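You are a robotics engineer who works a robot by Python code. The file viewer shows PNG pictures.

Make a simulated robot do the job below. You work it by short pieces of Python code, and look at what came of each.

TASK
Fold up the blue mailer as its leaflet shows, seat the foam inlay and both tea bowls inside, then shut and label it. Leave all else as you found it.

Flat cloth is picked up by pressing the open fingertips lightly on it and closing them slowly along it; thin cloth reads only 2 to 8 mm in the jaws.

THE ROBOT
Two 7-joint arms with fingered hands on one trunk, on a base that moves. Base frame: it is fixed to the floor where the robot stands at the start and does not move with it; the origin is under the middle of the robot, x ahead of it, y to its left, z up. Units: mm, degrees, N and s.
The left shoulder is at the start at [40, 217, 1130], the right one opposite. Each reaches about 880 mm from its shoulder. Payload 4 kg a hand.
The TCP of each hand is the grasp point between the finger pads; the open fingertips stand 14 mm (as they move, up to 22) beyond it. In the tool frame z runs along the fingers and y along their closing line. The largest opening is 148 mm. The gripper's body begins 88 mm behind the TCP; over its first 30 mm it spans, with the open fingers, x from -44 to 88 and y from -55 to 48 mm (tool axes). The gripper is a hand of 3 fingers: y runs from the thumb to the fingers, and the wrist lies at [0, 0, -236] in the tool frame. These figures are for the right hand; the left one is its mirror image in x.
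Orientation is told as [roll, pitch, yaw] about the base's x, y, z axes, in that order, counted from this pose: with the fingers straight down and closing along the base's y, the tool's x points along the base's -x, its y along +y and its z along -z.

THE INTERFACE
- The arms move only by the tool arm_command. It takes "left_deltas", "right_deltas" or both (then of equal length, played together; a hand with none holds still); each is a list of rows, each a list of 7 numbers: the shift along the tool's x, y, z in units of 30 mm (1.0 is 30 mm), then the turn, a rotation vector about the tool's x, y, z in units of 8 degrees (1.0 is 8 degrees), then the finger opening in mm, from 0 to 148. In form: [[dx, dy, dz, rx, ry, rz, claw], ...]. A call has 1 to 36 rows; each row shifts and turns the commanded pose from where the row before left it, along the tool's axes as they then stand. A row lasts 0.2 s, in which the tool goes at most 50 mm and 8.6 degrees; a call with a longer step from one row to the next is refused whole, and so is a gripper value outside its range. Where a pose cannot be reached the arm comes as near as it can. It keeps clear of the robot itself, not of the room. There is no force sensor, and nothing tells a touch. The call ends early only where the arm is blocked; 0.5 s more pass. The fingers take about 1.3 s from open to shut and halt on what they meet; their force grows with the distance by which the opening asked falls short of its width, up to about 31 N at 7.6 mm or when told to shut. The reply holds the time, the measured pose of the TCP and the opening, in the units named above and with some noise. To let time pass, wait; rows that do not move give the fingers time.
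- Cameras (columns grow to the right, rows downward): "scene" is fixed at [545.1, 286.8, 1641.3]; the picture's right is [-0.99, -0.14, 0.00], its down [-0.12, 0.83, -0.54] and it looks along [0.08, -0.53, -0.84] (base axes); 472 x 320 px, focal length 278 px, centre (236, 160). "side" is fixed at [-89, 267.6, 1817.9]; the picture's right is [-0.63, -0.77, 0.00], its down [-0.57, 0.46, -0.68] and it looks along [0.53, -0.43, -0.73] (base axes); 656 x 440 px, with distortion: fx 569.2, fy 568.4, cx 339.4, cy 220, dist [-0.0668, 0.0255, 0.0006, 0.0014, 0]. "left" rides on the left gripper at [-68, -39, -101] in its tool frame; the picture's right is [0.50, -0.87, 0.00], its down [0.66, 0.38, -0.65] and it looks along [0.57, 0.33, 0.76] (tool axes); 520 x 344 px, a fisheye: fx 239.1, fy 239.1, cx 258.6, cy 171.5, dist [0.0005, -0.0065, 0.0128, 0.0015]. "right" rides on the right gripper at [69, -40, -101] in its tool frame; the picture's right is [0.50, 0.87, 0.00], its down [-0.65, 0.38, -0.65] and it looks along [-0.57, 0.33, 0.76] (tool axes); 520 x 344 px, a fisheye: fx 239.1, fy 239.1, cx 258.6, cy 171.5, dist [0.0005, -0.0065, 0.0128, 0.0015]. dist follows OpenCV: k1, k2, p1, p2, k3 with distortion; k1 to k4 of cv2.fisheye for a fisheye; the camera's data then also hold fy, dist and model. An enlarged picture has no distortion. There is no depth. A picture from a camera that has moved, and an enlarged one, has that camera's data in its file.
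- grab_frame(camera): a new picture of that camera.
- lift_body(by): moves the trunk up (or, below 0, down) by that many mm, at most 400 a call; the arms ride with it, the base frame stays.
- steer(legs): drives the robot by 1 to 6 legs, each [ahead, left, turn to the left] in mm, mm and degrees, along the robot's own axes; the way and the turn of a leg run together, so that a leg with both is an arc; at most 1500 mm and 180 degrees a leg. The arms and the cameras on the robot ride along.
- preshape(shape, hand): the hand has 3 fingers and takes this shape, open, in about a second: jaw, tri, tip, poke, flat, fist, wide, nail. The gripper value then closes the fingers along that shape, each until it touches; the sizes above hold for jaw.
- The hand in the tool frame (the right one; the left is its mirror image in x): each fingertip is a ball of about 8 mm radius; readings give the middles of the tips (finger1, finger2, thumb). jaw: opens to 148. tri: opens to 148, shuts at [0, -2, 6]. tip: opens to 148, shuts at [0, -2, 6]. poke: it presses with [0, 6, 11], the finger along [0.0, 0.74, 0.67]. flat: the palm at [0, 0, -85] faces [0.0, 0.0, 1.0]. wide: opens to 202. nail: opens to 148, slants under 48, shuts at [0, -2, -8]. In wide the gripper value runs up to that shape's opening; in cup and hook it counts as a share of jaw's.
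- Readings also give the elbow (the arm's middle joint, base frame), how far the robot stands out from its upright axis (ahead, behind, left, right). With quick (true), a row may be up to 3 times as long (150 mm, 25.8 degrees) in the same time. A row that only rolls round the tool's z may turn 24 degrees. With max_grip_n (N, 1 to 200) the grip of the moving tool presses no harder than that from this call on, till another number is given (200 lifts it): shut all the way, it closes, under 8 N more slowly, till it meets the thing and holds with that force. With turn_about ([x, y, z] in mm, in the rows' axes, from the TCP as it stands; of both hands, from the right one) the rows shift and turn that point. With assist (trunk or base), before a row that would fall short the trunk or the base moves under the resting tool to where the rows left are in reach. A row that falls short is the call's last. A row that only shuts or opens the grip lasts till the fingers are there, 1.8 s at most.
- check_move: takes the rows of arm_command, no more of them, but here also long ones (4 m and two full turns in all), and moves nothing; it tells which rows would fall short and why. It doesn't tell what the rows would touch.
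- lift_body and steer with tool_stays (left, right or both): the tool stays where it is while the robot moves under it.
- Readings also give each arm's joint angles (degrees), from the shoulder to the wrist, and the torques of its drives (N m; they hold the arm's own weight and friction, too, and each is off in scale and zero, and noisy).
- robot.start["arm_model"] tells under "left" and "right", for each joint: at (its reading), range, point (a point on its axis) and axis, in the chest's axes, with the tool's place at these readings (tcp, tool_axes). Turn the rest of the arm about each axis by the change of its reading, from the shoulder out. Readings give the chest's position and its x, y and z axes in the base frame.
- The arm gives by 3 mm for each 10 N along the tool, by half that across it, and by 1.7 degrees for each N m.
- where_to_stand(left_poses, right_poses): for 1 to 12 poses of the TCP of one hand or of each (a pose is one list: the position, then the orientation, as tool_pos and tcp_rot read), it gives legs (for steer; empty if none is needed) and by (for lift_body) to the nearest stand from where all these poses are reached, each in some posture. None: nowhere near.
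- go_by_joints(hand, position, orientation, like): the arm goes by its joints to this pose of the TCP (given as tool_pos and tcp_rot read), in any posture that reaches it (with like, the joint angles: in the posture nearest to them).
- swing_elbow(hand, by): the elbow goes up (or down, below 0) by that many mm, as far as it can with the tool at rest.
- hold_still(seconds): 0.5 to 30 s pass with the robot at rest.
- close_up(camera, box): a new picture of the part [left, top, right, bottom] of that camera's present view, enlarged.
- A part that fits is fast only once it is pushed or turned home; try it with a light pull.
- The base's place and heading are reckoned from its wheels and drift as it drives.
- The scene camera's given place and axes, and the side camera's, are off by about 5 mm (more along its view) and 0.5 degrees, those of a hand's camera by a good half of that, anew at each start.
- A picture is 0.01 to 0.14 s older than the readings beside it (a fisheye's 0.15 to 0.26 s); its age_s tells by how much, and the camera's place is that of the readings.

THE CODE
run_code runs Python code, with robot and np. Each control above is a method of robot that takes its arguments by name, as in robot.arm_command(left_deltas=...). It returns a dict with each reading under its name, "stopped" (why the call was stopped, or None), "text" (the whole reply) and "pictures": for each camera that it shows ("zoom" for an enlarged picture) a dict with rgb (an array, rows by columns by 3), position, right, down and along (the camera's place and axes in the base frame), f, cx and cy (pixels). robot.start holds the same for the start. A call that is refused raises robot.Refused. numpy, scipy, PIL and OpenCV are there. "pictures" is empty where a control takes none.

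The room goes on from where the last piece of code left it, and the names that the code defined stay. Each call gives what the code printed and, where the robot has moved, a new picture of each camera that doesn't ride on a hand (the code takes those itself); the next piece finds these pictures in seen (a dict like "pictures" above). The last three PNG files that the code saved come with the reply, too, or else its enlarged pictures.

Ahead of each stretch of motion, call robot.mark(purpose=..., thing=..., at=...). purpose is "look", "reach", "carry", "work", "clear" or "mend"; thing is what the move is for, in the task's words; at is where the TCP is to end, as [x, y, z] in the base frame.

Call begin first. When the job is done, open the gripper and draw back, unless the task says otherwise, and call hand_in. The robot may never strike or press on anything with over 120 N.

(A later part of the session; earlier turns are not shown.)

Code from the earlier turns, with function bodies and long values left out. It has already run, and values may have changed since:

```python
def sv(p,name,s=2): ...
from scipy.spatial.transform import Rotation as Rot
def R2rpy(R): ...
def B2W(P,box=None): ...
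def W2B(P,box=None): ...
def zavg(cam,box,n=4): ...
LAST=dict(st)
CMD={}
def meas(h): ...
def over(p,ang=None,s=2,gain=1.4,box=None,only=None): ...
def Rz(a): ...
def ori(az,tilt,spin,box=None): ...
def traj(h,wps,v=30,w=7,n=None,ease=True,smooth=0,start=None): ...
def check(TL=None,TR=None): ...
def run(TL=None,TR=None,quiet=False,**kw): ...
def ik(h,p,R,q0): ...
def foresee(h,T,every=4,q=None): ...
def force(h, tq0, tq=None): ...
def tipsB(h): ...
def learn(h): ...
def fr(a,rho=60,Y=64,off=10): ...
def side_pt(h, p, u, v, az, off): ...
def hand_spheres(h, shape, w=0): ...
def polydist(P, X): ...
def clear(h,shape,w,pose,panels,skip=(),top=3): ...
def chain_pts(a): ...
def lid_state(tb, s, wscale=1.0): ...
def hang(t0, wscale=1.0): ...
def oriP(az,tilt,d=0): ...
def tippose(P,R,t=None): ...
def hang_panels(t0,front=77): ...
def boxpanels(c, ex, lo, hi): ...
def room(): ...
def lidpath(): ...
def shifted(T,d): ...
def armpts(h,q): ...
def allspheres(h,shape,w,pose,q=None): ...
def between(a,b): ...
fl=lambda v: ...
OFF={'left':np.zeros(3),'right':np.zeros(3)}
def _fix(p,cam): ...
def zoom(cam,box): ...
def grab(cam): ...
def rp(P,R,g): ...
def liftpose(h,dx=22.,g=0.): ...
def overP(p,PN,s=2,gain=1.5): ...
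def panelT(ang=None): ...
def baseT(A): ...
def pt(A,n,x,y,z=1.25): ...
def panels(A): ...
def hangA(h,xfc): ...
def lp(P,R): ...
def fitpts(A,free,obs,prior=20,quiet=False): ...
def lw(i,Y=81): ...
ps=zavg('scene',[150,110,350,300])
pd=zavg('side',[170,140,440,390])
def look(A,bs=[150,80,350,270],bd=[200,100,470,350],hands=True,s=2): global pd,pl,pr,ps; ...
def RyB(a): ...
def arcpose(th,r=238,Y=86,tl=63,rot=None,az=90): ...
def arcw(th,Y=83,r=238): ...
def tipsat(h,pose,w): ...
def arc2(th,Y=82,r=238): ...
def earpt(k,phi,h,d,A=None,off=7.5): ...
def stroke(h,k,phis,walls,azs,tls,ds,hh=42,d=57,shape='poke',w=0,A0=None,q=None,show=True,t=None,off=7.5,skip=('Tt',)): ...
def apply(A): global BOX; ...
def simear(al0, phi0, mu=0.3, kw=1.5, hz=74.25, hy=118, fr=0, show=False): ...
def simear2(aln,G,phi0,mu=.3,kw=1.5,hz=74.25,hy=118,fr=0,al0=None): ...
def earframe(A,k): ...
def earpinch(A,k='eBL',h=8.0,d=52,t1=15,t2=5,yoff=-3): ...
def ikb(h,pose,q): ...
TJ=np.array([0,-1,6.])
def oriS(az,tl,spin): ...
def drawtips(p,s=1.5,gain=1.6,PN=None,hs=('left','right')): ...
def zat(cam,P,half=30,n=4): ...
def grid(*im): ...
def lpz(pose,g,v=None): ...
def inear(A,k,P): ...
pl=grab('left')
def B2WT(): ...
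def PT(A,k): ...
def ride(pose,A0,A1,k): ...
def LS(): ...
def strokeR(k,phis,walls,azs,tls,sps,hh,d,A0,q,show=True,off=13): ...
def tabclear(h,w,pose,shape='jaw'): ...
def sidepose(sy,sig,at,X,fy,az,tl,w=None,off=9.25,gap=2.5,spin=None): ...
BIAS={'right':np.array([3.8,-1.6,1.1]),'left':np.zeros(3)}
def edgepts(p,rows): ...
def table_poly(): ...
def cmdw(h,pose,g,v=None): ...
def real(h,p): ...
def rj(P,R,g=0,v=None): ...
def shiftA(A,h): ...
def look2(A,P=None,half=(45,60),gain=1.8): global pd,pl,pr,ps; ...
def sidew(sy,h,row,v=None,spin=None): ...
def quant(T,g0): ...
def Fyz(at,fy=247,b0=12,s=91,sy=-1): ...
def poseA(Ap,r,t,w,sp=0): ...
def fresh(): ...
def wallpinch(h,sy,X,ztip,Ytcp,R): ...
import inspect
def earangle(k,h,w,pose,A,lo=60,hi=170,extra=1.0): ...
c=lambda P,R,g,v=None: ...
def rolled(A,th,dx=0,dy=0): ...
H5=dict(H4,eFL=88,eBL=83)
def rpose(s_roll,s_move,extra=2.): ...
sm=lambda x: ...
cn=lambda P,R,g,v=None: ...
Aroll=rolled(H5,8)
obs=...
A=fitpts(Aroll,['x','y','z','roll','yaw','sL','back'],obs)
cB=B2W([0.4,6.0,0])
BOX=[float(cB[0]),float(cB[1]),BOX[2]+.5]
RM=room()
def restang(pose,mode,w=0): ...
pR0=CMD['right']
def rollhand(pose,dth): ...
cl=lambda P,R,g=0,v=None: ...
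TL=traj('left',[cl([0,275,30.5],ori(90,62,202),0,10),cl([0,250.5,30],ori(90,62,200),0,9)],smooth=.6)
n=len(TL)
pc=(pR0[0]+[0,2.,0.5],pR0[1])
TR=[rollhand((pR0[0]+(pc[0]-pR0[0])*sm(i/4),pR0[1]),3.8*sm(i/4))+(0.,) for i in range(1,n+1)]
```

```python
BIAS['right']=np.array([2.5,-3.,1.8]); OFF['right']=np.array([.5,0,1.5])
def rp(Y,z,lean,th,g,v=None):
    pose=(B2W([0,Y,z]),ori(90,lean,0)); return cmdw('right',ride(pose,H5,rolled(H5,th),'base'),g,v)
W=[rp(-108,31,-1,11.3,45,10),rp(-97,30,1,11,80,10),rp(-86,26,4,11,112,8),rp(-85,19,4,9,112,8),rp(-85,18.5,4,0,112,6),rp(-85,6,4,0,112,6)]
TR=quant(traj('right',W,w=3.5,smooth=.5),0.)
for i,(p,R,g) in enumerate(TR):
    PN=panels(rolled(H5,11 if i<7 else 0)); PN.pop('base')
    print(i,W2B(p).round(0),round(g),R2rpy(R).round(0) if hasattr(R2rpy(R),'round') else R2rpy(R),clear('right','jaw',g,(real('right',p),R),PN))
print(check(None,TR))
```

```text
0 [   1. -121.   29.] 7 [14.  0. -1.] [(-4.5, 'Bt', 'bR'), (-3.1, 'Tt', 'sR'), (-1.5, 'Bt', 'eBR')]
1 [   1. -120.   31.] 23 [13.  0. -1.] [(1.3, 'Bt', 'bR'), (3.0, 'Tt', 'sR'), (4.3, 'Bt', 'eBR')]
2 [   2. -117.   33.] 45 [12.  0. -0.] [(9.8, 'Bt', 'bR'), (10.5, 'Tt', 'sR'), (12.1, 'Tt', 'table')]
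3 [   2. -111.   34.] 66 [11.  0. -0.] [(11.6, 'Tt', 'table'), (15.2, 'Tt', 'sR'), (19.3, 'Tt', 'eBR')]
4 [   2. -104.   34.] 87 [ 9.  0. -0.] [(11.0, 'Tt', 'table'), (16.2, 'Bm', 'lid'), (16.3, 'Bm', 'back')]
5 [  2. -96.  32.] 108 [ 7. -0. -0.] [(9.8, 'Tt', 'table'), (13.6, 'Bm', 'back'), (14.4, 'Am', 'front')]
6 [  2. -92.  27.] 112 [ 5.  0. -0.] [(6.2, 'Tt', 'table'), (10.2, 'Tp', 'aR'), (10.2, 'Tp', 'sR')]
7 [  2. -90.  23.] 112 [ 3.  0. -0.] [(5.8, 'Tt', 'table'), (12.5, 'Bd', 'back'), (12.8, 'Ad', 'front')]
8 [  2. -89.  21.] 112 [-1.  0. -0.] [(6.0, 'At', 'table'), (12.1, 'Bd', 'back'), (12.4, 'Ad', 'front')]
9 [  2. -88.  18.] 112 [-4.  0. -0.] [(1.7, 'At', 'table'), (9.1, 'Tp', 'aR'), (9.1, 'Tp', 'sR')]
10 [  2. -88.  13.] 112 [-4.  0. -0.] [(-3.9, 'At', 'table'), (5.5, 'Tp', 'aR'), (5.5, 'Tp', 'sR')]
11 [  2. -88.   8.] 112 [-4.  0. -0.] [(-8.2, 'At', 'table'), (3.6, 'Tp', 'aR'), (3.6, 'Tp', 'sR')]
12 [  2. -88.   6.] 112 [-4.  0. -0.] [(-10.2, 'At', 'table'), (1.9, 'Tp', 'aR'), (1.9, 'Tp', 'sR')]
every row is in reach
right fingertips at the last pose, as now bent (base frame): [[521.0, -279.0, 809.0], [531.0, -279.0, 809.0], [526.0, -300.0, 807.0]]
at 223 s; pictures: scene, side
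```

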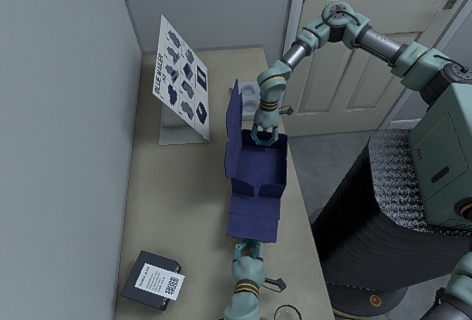

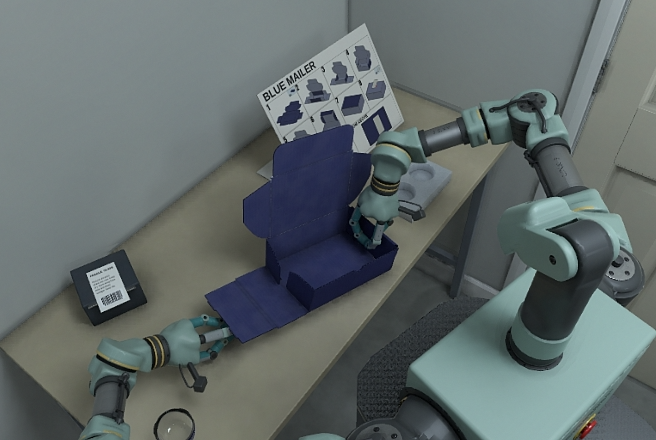

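```python
gs=[30,52,74,96]+[112]*20
TR=[(p,R,float(gs[i])) for i,(p,R,g) in enumerate(TR)]
tq0=LAST['right_joint torques']
robot.mark(purpose='work',thing="the mailer's base, held down while the left side wall folds",at=fl(TR[-1][0]))
r=run(None,TR)
print(tipsB('right'))
A=dict(H5,sL=24)
look2(A,P=[0,40,40],half=(75,110))
```

```text
left box [ -1.2 257.3  33.4] err [-2.2  2.   1.8] [-0.1 -0.1 -0.1] w 0.0 q [ 66.  53. -86.  78. -53.  70.  86.] tq [15.74, 2.82, 6.98, 0.86, 0.88, 0.62, -0.04]
right box [  4.5 -85.9  17. ] err [ 2.5  2.1 10.7] [ 1.1 -0.3  0.2] w 110.4 q [ 101.   25. -122.   94. -104.   76.  134.] tq [9.7, -0.65, 2.13, 0.07, -0.08, -0.27, 0.05]
t 226.4 stopped None
[[ -50.9  -55.2   10.5]
 [  58.2  -54.5    9.4]
 [   4.7 -150.6   13.3]]
at 226 s; pictures: scene, side, a.png, b.png, c.png
```

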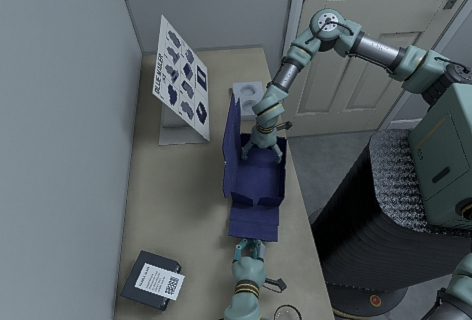

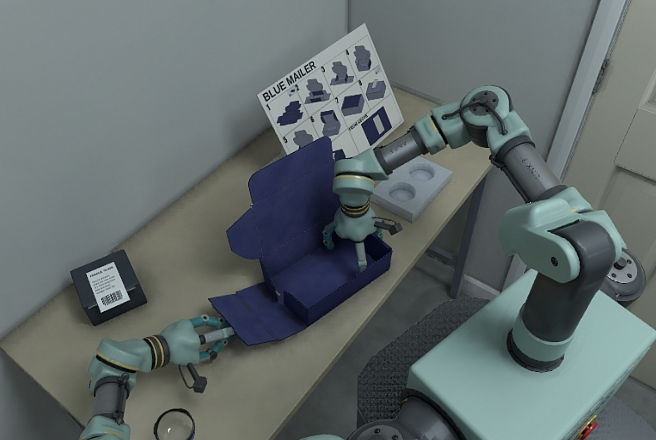

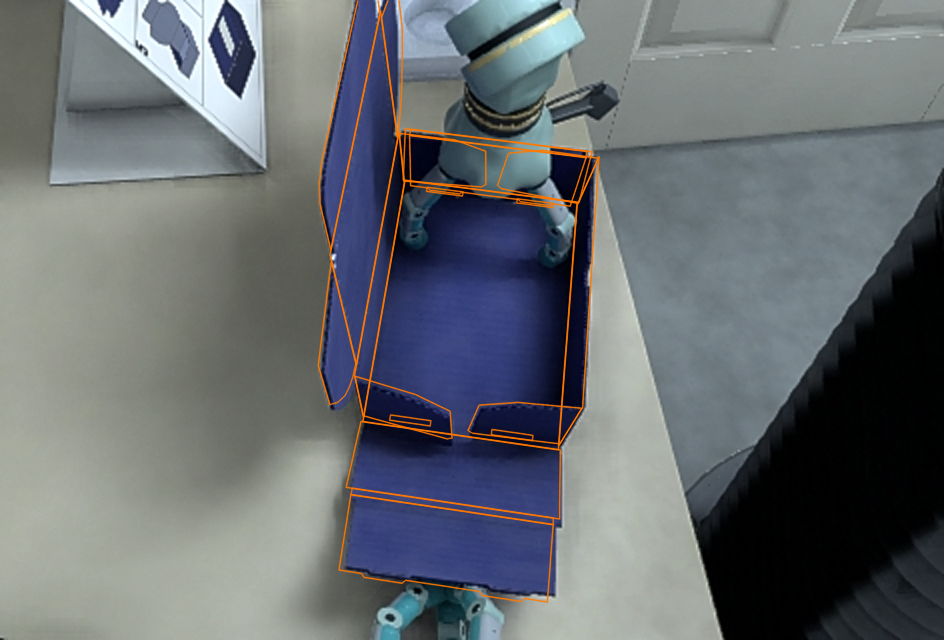

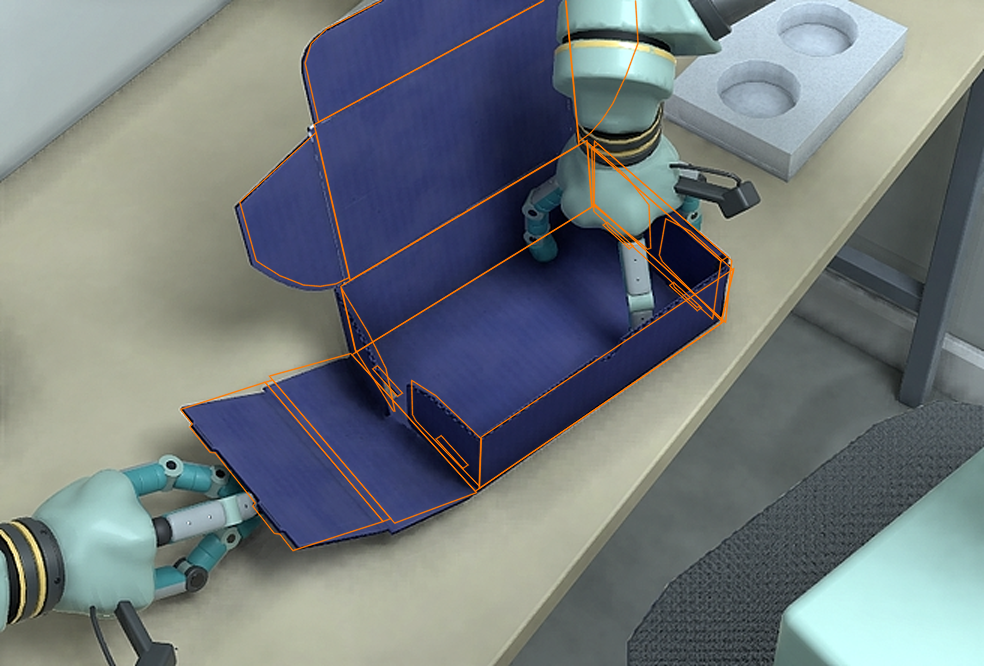

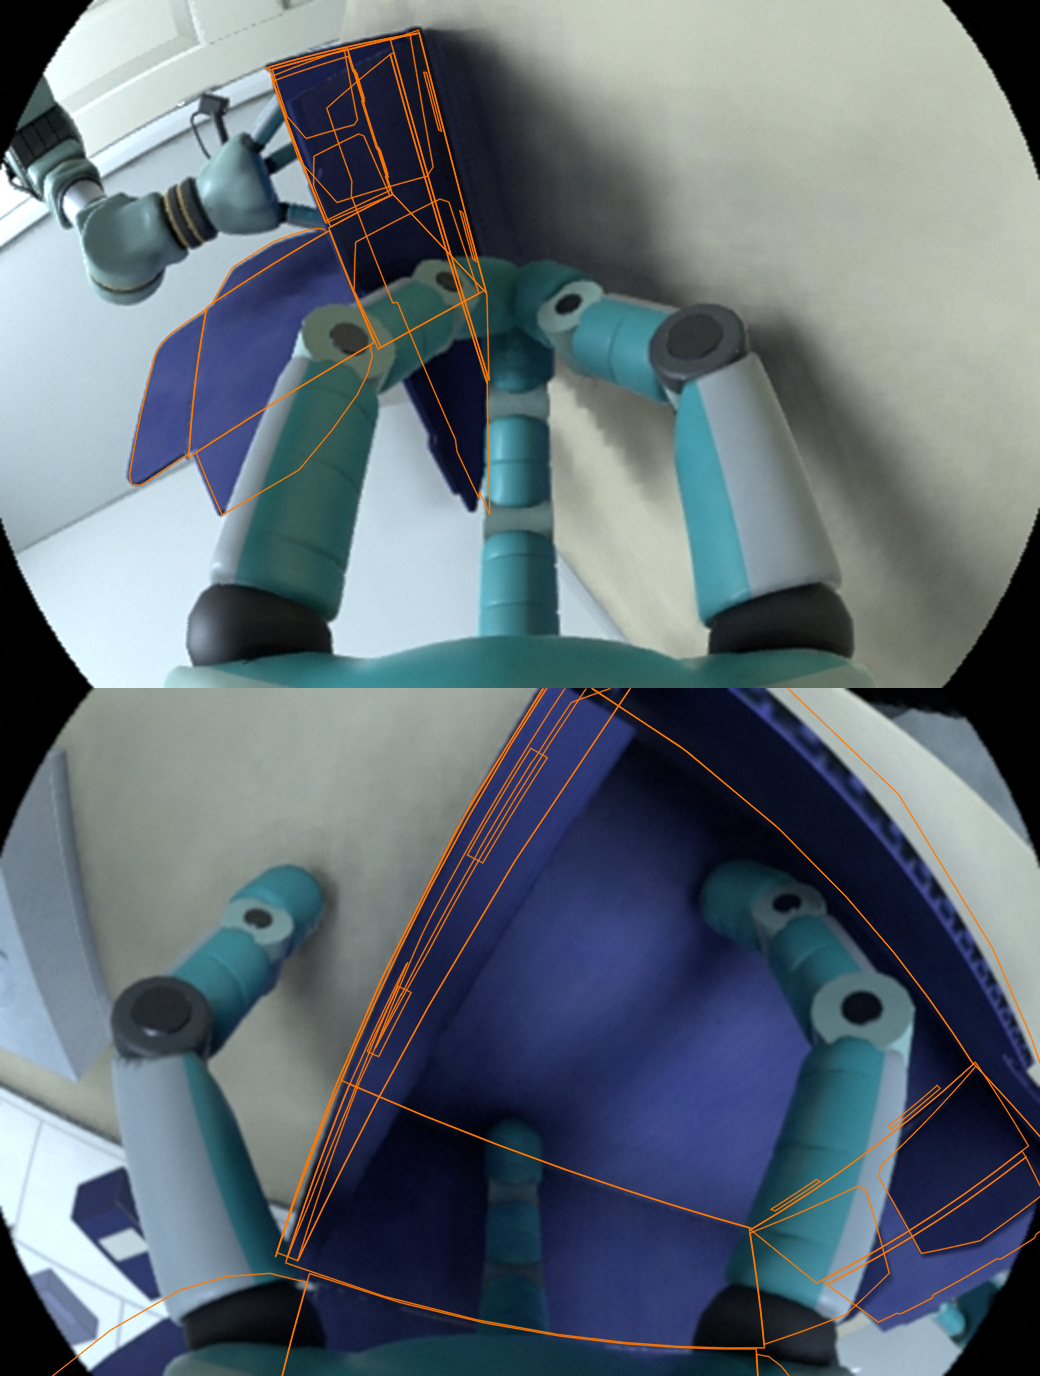

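```python
obs=[(('bL',70.5,268.5),(pd,182/1.5,409/1.5)),(('bL',-70.5,268.5),(pd,294/1.5,549/1.5)),(('sL',-78,191),(pd,390/1.5,532/1.5)),(('sL',78,191),(pd,268/1.5,389/1.5)),
(('front',-149,114.5),(pd,479/1.5,439/1.5)),(('bL',70.5,268.5),(ps,345/2,568/2)),(('bL',-70.5,268.5),(ps,555/2,594/2)),(('sL',-78,191),(ps,562/2,525/2)),(('bL',70.5,268.5),(pl,472/2,508/2)),
(('dL',269,170.5),(pd,235/1.5,207/1.5)),(('dL',214,170.5),(pd,249/1.5,264/1.5)),(('dL',269,170.5),(pl,222/2,514/2)),(('back',149,114.5),(pd,337/1.5,288/1.5)),(('base',-76.5,118),(pd,477/1.5,492/1.5)),(('front',-149,-114.5),(pd,727/1.5,259/1.5))]
A=fitpts(dict(H5,sL=15,aL=10,bL=10),['x','y','yaw','sL','aL','bL','back','front'],obs)
print(pt(A,'bL',0,268.5),tipsB('left'))
print(clear('left','jaw',0,meas('left'),panels(A)))
print(LAST['left_joint torques'])
sv(overP(pd,panels(A),1.5,1.8),'b.png',1); sv(overP(ps,panels(A),2,1.8),'a.png',1)
z=zat('scene',B2W([0,-110,10]),22,6); sv(over(z,False,2,2.6),'c.png',1)
```

```text
{'x': 0.8, 'y': 1.8, 'yaw': 1.3, 'sL': 18.6, 'aL': 8.9, 'bL': 6.4, 'back': 84.4, 'front': 86.5} res mm [0.5 3.9 3.2 2.1 2.8 0.3 0.7 0.2 1.6 1.1 2.2 2.7 0.7 0.7 2.4]
[ -4.8 253.6  67. ] [[ -5.5 250.5  35. ]
 [  4.9 251.3  32.8]
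 [ -2.9 255.3  26.7]]
[(5.3, 'Bm', 'bL'), (9.8, 'Tm', 'table'), (46.5, 'Bt', 'aL')]
[15.74, 2.82, 6.98, 0.86, 0.88, 0.62, -0.04]
at 226 s; pictures: b.png, a.png, c.png
```

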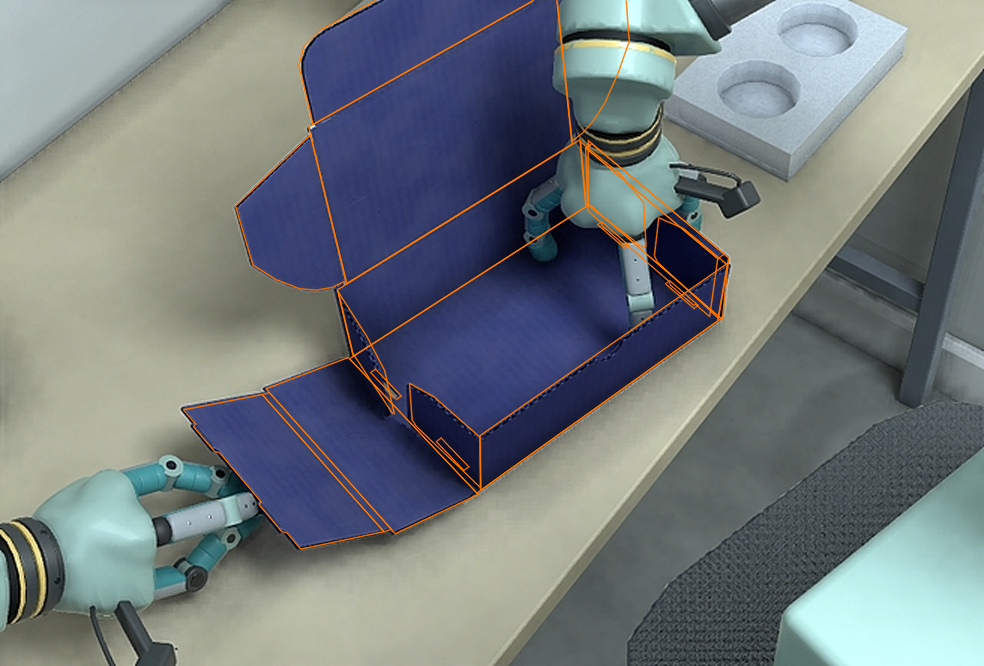

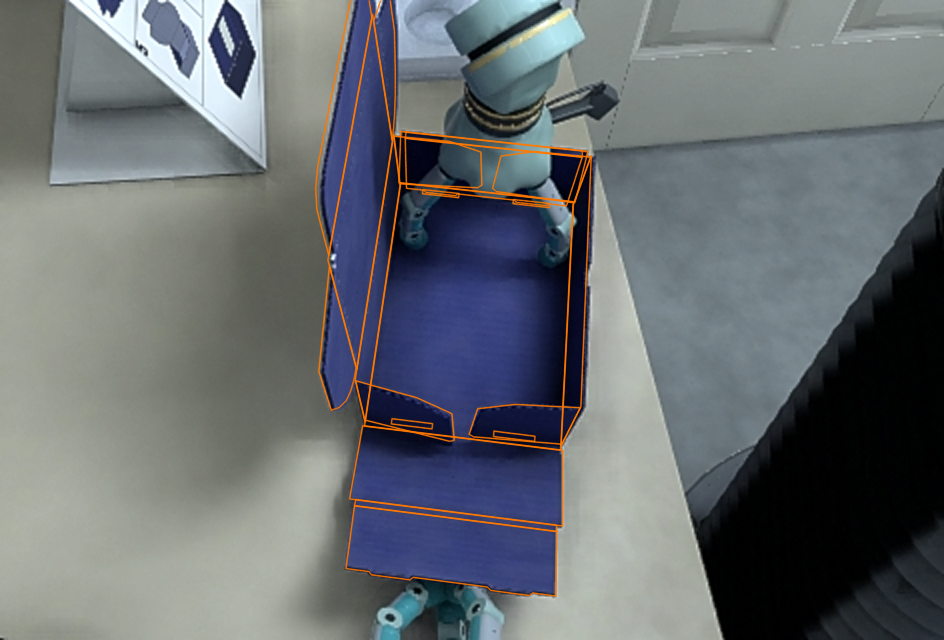

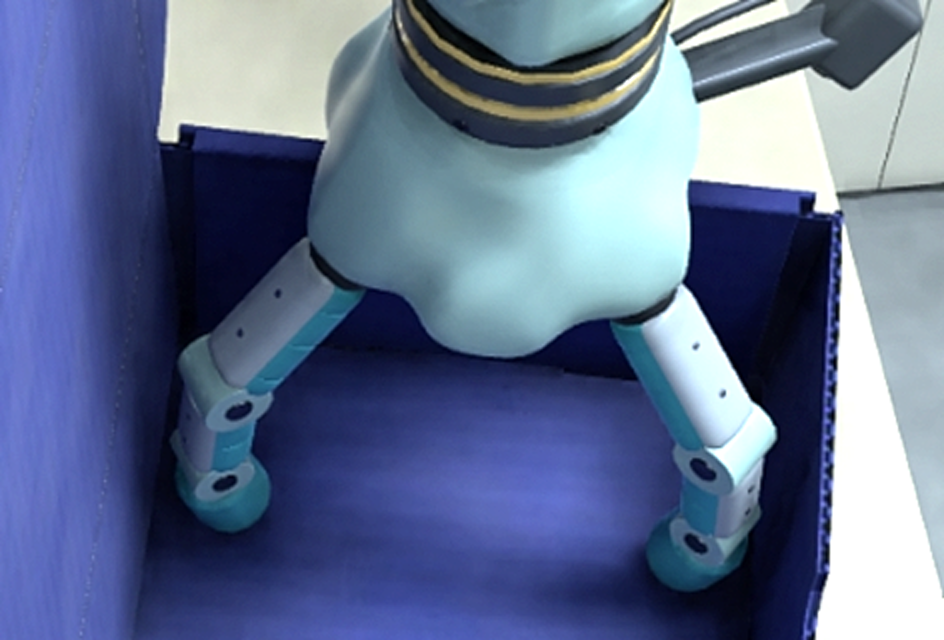

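```python
A=apply(dict(A,x=.5,y=1.8,yaw=1.1)); RM=room(); H5.update(back=84.5,front=86)
OFF['left']=np.array([-1.5,0,2.])
ROW=[((30,0,0,252,-90,62,0,17),194),((45,0,0,251,-90,58,0,12),186),((60,0,-2,250,-90,49,0,10),180),((75,0,-3,249,-90,39,0,9.5),180),((88,2,-3,248,-90,31,0,9.25),180)]
W=[sidew(1,'left',r_,v=20,spin=sp) for r_,sp in ROW]
TL=traj('left',W,w=5,smooth=.6)
for i,(p,R,g) in enumerate(TL):
    tp=W2B(real('left',p)+R@TJ); ang=np.degrees(np.arctan2(tp[2]-1.25,tp[1]-118)); rr=np.hypot(tp[2]-1.25,tp[1]-118)
    PN=panels(dict(H5,sL=ang)); PN.update(RM); [PN.pop(k) for k in('bL',)]
    print(i,tp.round(0),round(ang),round(rr),clear('left','jaw',g,(real('left',p),R),PN))
print(check(TL)); q=foresee('left',TL)
RS=allspheres('right','jaw',112,meas('right'),np.array(LAST['right_joint angles']))
print(between(allspheres('left','jaw',0,TL[-1][:2],q),RS))
```

```text
BOX [ 525.  -196.2    0.8]
0 [  2. 247.  36.] 15 134 [(15.6, 'Tm', 'table'), (35.4, 'cam', 'bowl1_0'), (35.4, 'cam', 'bowl1_1')]
1 [ -0. 244.  48.] 20 134 [(27.6, 'Tm', 'table'), (41.8, 'cam', 'bowl1_0'), (41.8, 'cam', 'bowl1_1')]
2 [ -1. 234.  64.] 28 132 [(43.7, 'At', 'aL'), (44.8, 'Tm', 'table'), (50.2, 'At', 'sL')]
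3 [ -1. 224.  80.] 37 132 [(42.8, 'Tt', 'aL'), (49.3, 'Tt', 'sL'), (62.2, 'Tm', 'table')]
4 [ -1. 212.  92.] 44 131 [(41.4, 'Tt', 'aL'), (47.8, 'Tt', 'sL'), (77.9, 'Tm', 'table')]
5 [ -2. 200. 102.] 51 130 [(40.7, 'Tt', 'aL'), (47.2, 'Tt', 'sL'), (67.8, 'Am', 'dL')]
6 [ -2. 186. 111.] 58 129 [(39.6, 'Tt', 'aL'), (46.1, 'Tt', 'sL'), (58.9, 'Am', 'dL')]
7 [ -3. 171. 118.] 66 129 [(38.8, 'Tt', 'aL'), (45.3, 'Tt', 'sL'), (52.8, 'Am', 'dL')]
8 [ -3. 154. 124.] 74 128 [(37.8, 'Tt', 'aL'), (44.3, 'Tt', 'sL'), (51.7, 'Am', 'dL')]
9 [ -3. 140. 127.] 80 128 [(37.3, 'Tt', 'aL'), (43.7, 'Tt', 'sL'), (52.1, 'Am', 'dL')]
10 [ -3. 134. 128.] 83 128 [(37.5, 'Tt', 'aL'), (44.0, 'Tt', 'sL'), (52.3, 'Am', 'dL')]
every row is in reach
left fingertips at the last pose, as now bent (base frame): [[515.0, -65.0, 932.0], [525.0, -66.0, 933.0], [520.0, -58.0, 928.0]]
0 [ 66.  53. -86.  78. -53.  69.  86.] 0.0 [ 276.  358. 1036.]
4 [ 77.  53. -88.  91. -64.  63.  95.] 0.0 [ 288.  360. 1077.]
8 [ 94.  43. -98.  99. -82.  65. 121.] 0.0 [ 339.  312. 1146.]
10 [  97.   38. -101.   98.  -86.   67.  127.] 0.0 [ 356.  286. 1166.]
(161.0, 'Bm', 'fore')
at 226 s; pictures: scene, side
```

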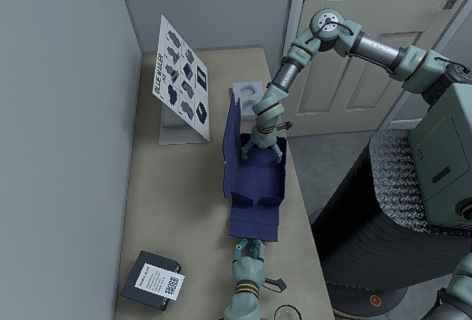

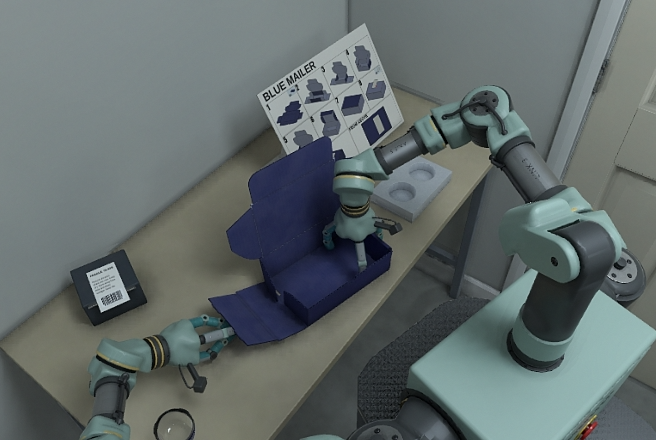

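```python
robot.mark(purpose='work',thing="the mailer's left side wall, folded up",at=fl(TL[-1][0]))
tqL0=LAST['left_joint torques']
r=run(TL)
A=dict(H5,sL=82,aL=8,bL=7,eFL=90,eBL=90)
look2(A,P=[0,80,60],half=(60,90))
```

```text
left box [ -3.1 135.9 134.3] err [-1.6 -0.2  2.4] [-0.2 -0.2 -0. ] w 0.0 q [  97.   39. -100.  100.  -86.   66.  127.] tq [17.45, -0.71, 7.36, -0.98, 0.37, -0.09, -0.07]
right box [  2.6 -88.2  17.1] err [ 2.8  1.6 10.8] [ 1.3 -0.   0.3] w 113.9 q [ 101.   25. -122.   94. -104.   76.  133.] tq [9.38, -1.18, 1.49, 0.21, 0.05, -0.06, 0.14]
t 229.9 stopped None
at 230 s; pictures: scene, side, a.png, b.png, c.png
```

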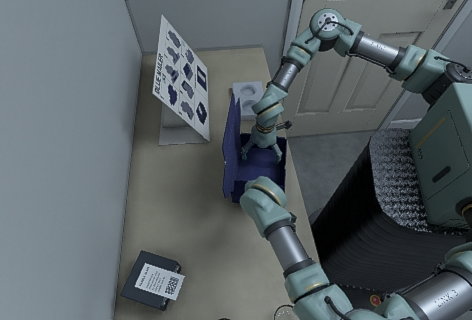

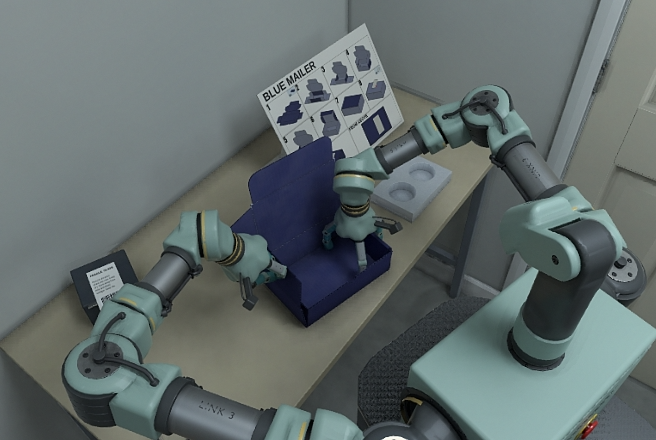

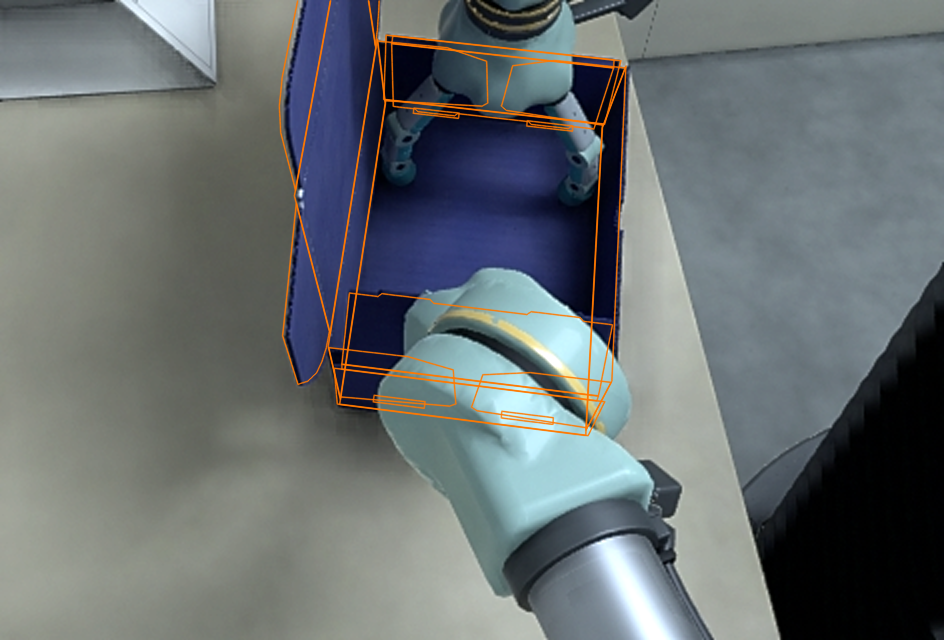

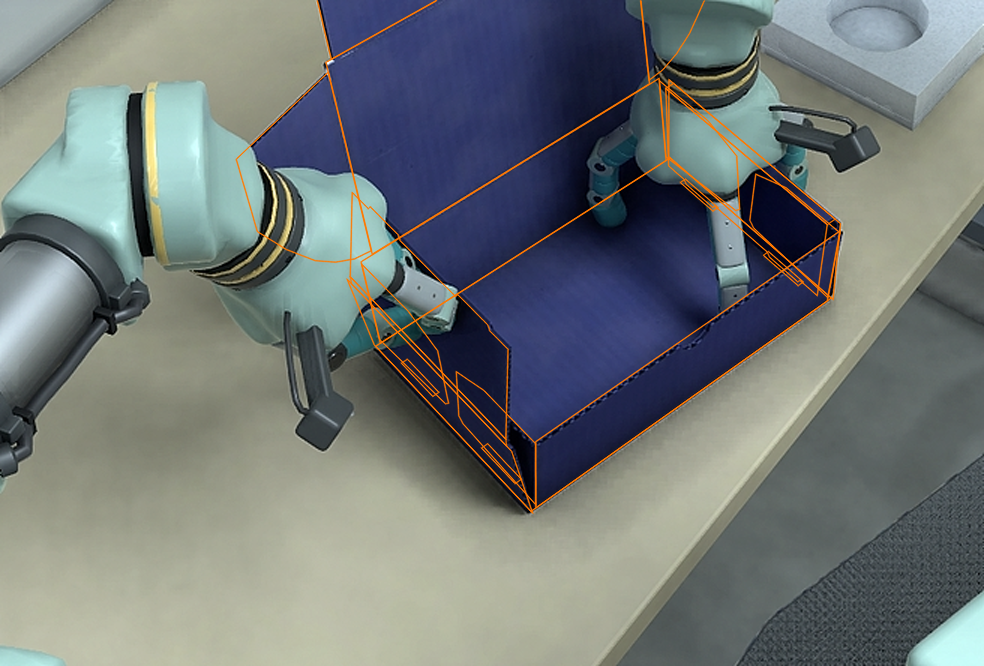

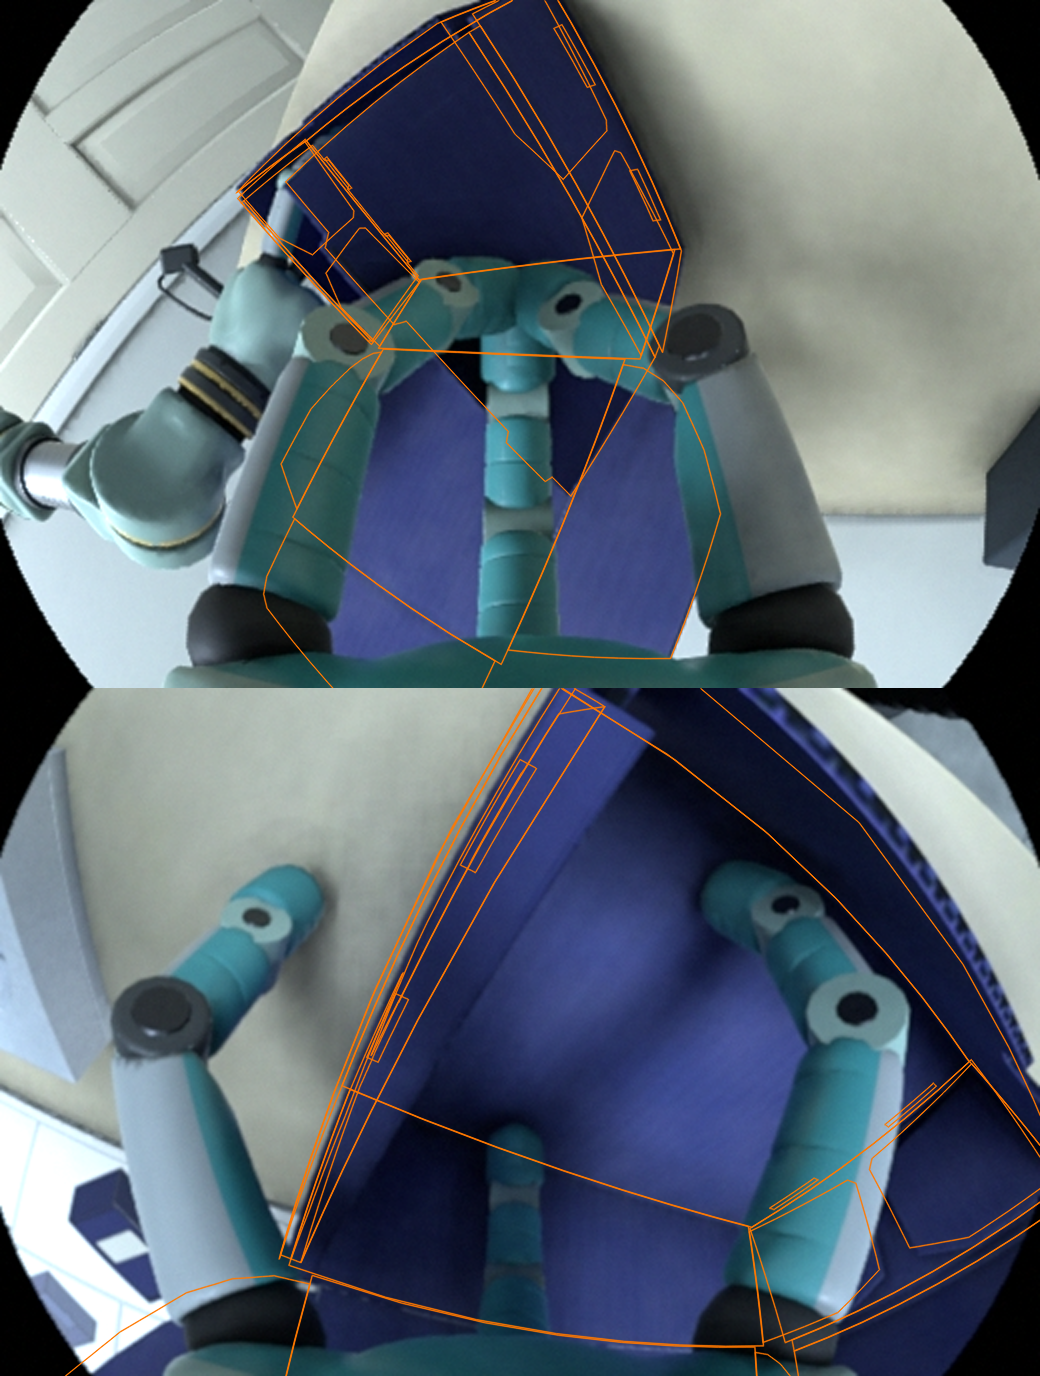

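```python
OFF['left']=np.array([-1.6,0,2.4])
RW=[(90,20,-3,247,-90,30,28),(90,40,-3,247,-90,30,56),(90,52,-3,247,-90,30,70),(90,64,-3,247,-90,29,79),(90,78,-3,247,-90,28,81),(90,90,-3,247,-90,25,None),(90,115,-3,247,-90,17,None),(90,128,-3,247,-90,12,None),(90,142,-3,247,-90,8,None),(90,156,-3,247,-90,4.5,None)]
for r_ in RW:
    pose,w,As,F=sidepose(1,*r_,9.25,spin=180)
    PN=panels(dict(H5,eFL=90,eBL=90,**As)); 
    q,e,el=ik('left',pose[0],pose[1],LAST['left_joint angles'])
    print(r_[1],round(w),W2B(pose[0]).round(0),tipsat('left',pose,w),clear('left','jaw',w,pose,PN,skip=[('At','bL'),('Bt','bL')],top=4),between(allspheres('left','jaw',w,pose,q),RS))
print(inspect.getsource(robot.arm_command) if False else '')
```

```text
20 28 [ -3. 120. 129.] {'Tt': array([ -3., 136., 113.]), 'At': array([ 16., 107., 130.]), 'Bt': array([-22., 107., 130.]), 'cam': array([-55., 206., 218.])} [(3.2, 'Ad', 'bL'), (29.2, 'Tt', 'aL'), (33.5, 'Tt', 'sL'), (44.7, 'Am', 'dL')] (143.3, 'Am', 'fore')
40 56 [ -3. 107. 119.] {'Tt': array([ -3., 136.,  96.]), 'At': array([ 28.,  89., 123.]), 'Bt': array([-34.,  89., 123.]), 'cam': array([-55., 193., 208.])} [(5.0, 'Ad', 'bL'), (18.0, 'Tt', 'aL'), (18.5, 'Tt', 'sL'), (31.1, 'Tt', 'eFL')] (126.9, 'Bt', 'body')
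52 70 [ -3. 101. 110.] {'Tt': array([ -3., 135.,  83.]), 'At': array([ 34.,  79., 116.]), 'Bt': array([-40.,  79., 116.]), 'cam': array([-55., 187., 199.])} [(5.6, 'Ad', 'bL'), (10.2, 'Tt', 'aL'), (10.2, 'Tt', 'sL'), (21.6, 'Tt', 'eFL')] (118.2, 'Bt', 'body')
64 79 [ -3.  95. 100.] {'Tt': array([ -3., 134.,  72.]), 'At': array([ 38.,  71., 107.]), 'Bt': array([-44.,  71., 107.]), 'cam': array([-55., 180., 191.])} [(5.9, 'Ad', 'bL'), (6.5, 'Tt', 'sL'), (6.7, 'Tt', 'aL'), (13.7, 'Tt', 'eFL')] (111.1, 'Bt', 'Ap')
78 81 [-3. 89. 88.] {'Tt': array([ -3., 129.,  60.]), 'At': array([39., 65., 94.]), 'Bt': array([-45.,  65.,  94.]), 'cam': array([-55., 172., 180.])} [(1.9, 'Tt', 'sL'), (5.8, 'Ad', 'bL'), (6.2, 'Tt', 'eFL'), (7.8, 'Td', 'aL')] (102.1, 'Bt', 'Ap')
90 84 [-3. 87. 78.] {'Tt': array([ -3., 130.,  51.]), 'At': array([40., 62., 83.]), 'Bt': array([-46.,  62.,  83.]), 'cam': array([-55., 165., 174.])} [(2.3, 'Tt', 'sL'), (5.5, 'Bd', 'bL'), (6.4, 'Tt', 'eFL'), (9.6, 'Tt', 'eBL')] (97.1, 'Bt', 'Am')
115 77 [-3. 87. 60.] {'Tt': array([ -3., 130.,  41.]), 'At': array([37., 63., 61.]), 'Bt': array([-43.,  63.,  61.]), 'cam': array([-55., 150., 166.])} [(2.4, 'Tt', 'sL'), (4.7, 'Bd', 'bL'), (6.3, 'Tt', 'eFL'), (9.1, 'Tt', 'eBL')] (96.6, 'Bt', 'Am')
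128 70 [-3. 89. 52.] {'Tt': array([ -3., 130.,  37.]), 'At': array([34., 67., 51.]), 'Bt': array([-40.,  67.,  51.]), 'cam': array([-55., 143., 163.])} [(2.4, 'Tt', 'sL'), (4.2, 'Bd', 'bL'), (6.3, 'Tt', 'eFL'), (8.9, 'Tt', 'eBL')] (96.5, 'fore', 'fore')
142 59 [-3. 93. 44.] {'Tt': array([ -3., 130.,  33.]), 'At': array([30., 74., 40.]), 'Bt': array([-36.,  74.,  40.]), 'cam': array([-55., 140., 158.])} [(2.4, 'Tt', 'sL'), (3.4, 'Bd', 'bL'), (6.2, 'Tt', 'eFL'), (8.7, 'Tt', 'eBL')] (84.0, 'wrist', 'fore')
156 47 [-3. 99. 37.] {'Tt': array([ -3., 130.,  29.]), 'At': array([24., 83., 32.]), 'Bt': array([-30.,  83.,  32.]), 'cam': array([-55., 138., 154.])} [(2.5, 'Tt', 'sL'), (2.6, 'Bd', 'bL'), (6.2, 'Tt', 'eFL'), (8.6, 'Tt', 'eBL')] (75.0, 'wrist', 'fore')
at 230 s; pictures: none, as the robot has not moved
```

```python
RW2=[(90,20,-3,247,-90,30,28),(90,40,-3,247,-90,30,56),(90,52,-3,247,-90,30,70),(90,64,-3,247,-90,29,80),(90,78,-3,247,-90,28,82),(90,90,-3,247,-90,25,82),(90,115,-3,247,-90,17,77)]
W=[sidew(1,'left',r_+(9.25,),v=13,spin=180) for r_ in RW2]
TL=quant(traj('left',W,w=4,smooth=.5),0.)
print([(W2B(p).round(0).tolist(),round(g)) for p,R,g in TL]); print(check(TL))
robot.mark(purpose='work',thing="the mailer's left inner wall, rolled over the ears",at=fl(TL[-1][0]))
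r=run(TL)
print(tipsB('left'))
A=dict(H5,sL=89,aL=65,bL=52,eFL=90,eBL=90)
look2(A,P=[0,80,50],half=(50,70),gain=2.2)
```

```text
[([-1.0, 132.0, 131.0], 7), ([-1.0, 124.0, 128.0], 21), ([-1.0, 114.0, 122.0], 40), ([-1.0, 106.0, 115.0], 59), ([-1.0, 100.0, 105.0], 72), ([-1.0, 94.0, 95.0], 80), ([-1.0, 89.0, 85.0], 80), ([-1.0, 87.0, 75.0], 80), ([-1.0, 87.0, 67.0], 80), ([-1.0, 87.0, 61.0], 80), ([-1.0, 87.0, 58.0], 77)]
every row is in reach
left fingertips at the last pose, as now bent (base frame): [[516.0, -115.0, 857.0], [526.0, -115.0, 857.0], [521.0, -106.0, 855.0]]
left box [-2.8 93.2 80.9] err [-1.5  6.6 23.1] [ 1.5 -0.6  0.3] w 61.1 q [ 101.   23. -110.   94.  -94.   69.  139.] tq [-2.65, -7.97, -2.96, 1.78, -0.02, -1.81, -0.16]
right box [  1.2 -86.   16.8] err [ 1.4  3.8 10.5] [ 1.  -0.   0.4] w 111.6 q [ 101.   25. -122.   93. -103.   77.  132.] tq [9.96, -2.21, 2.62, 1.97, 0.56, -0.13, 0.27]
t 232.6 stopped None
[[-36.   72.   81. ]
 [ 25.6  75.6  80.9]
 [ -3.2 115.9  80.2]]
at 233 s; pictures: scene, side, a.png, b.png, c.png
```

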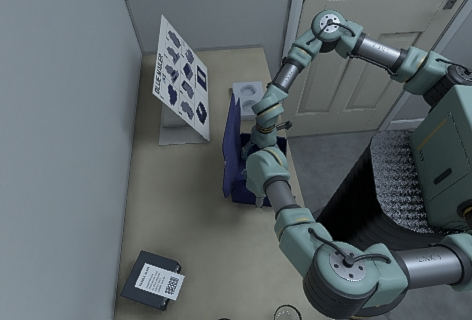

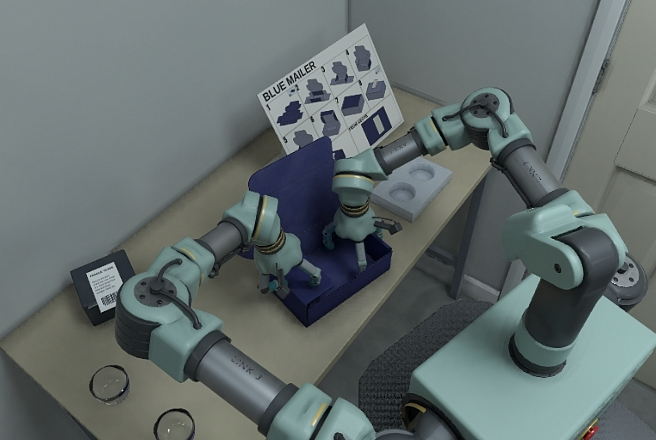

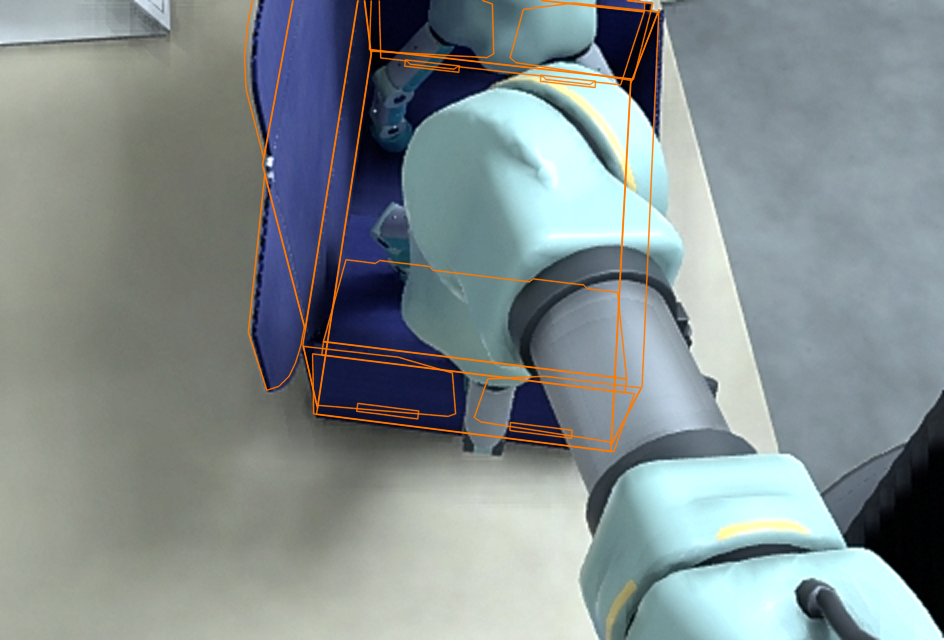

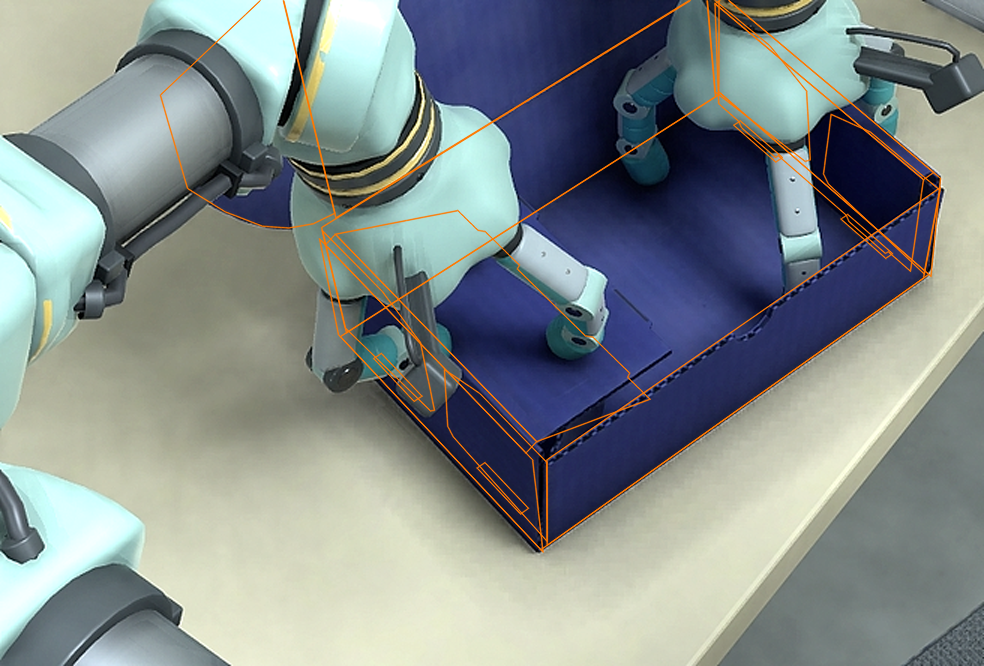

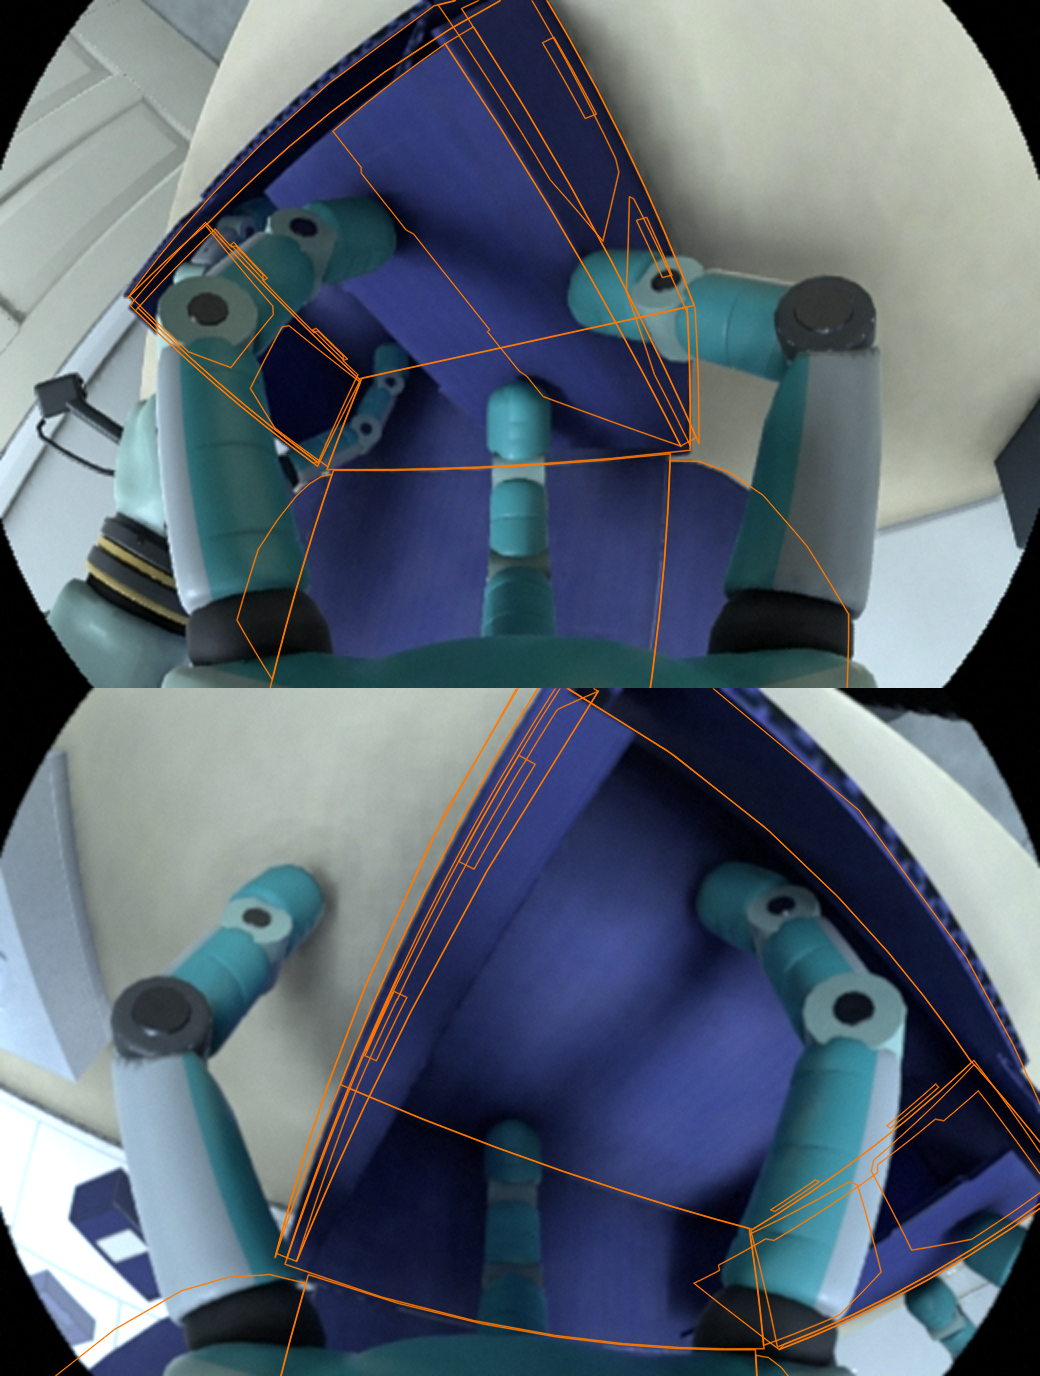

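```python
print(force('left',tqL0))
z1=zat('side',B2W([-65,95,60]),22,6); z2=zavg('left',[150,0,290,92],4); z3=zavg('right',[420,150,520,344],4); z4=zat('scene',B2W([60,95,60]),18,6)
sv(over(z1,False,1.5,2.8),'a.png',1); sv(np.vstack([over(z2,False,2,2.5),over(zavg('left',[200,170,360,276],4),False,2,2.5)]),'b.png',1); sv(np.vstack([over(z4,False,2,2.8)]),'c.png',1)
zr=zavg('right',[330,200,520,326],4); sv(np.vstack([over(z4,False,2,2.8)[:, :944],over(zr,False,2,2.8)[:, :944]]),'c.png',1)
```

```text
[-9.7 22.  47.1]
at 233 s; pictures: a.png, c.png
```

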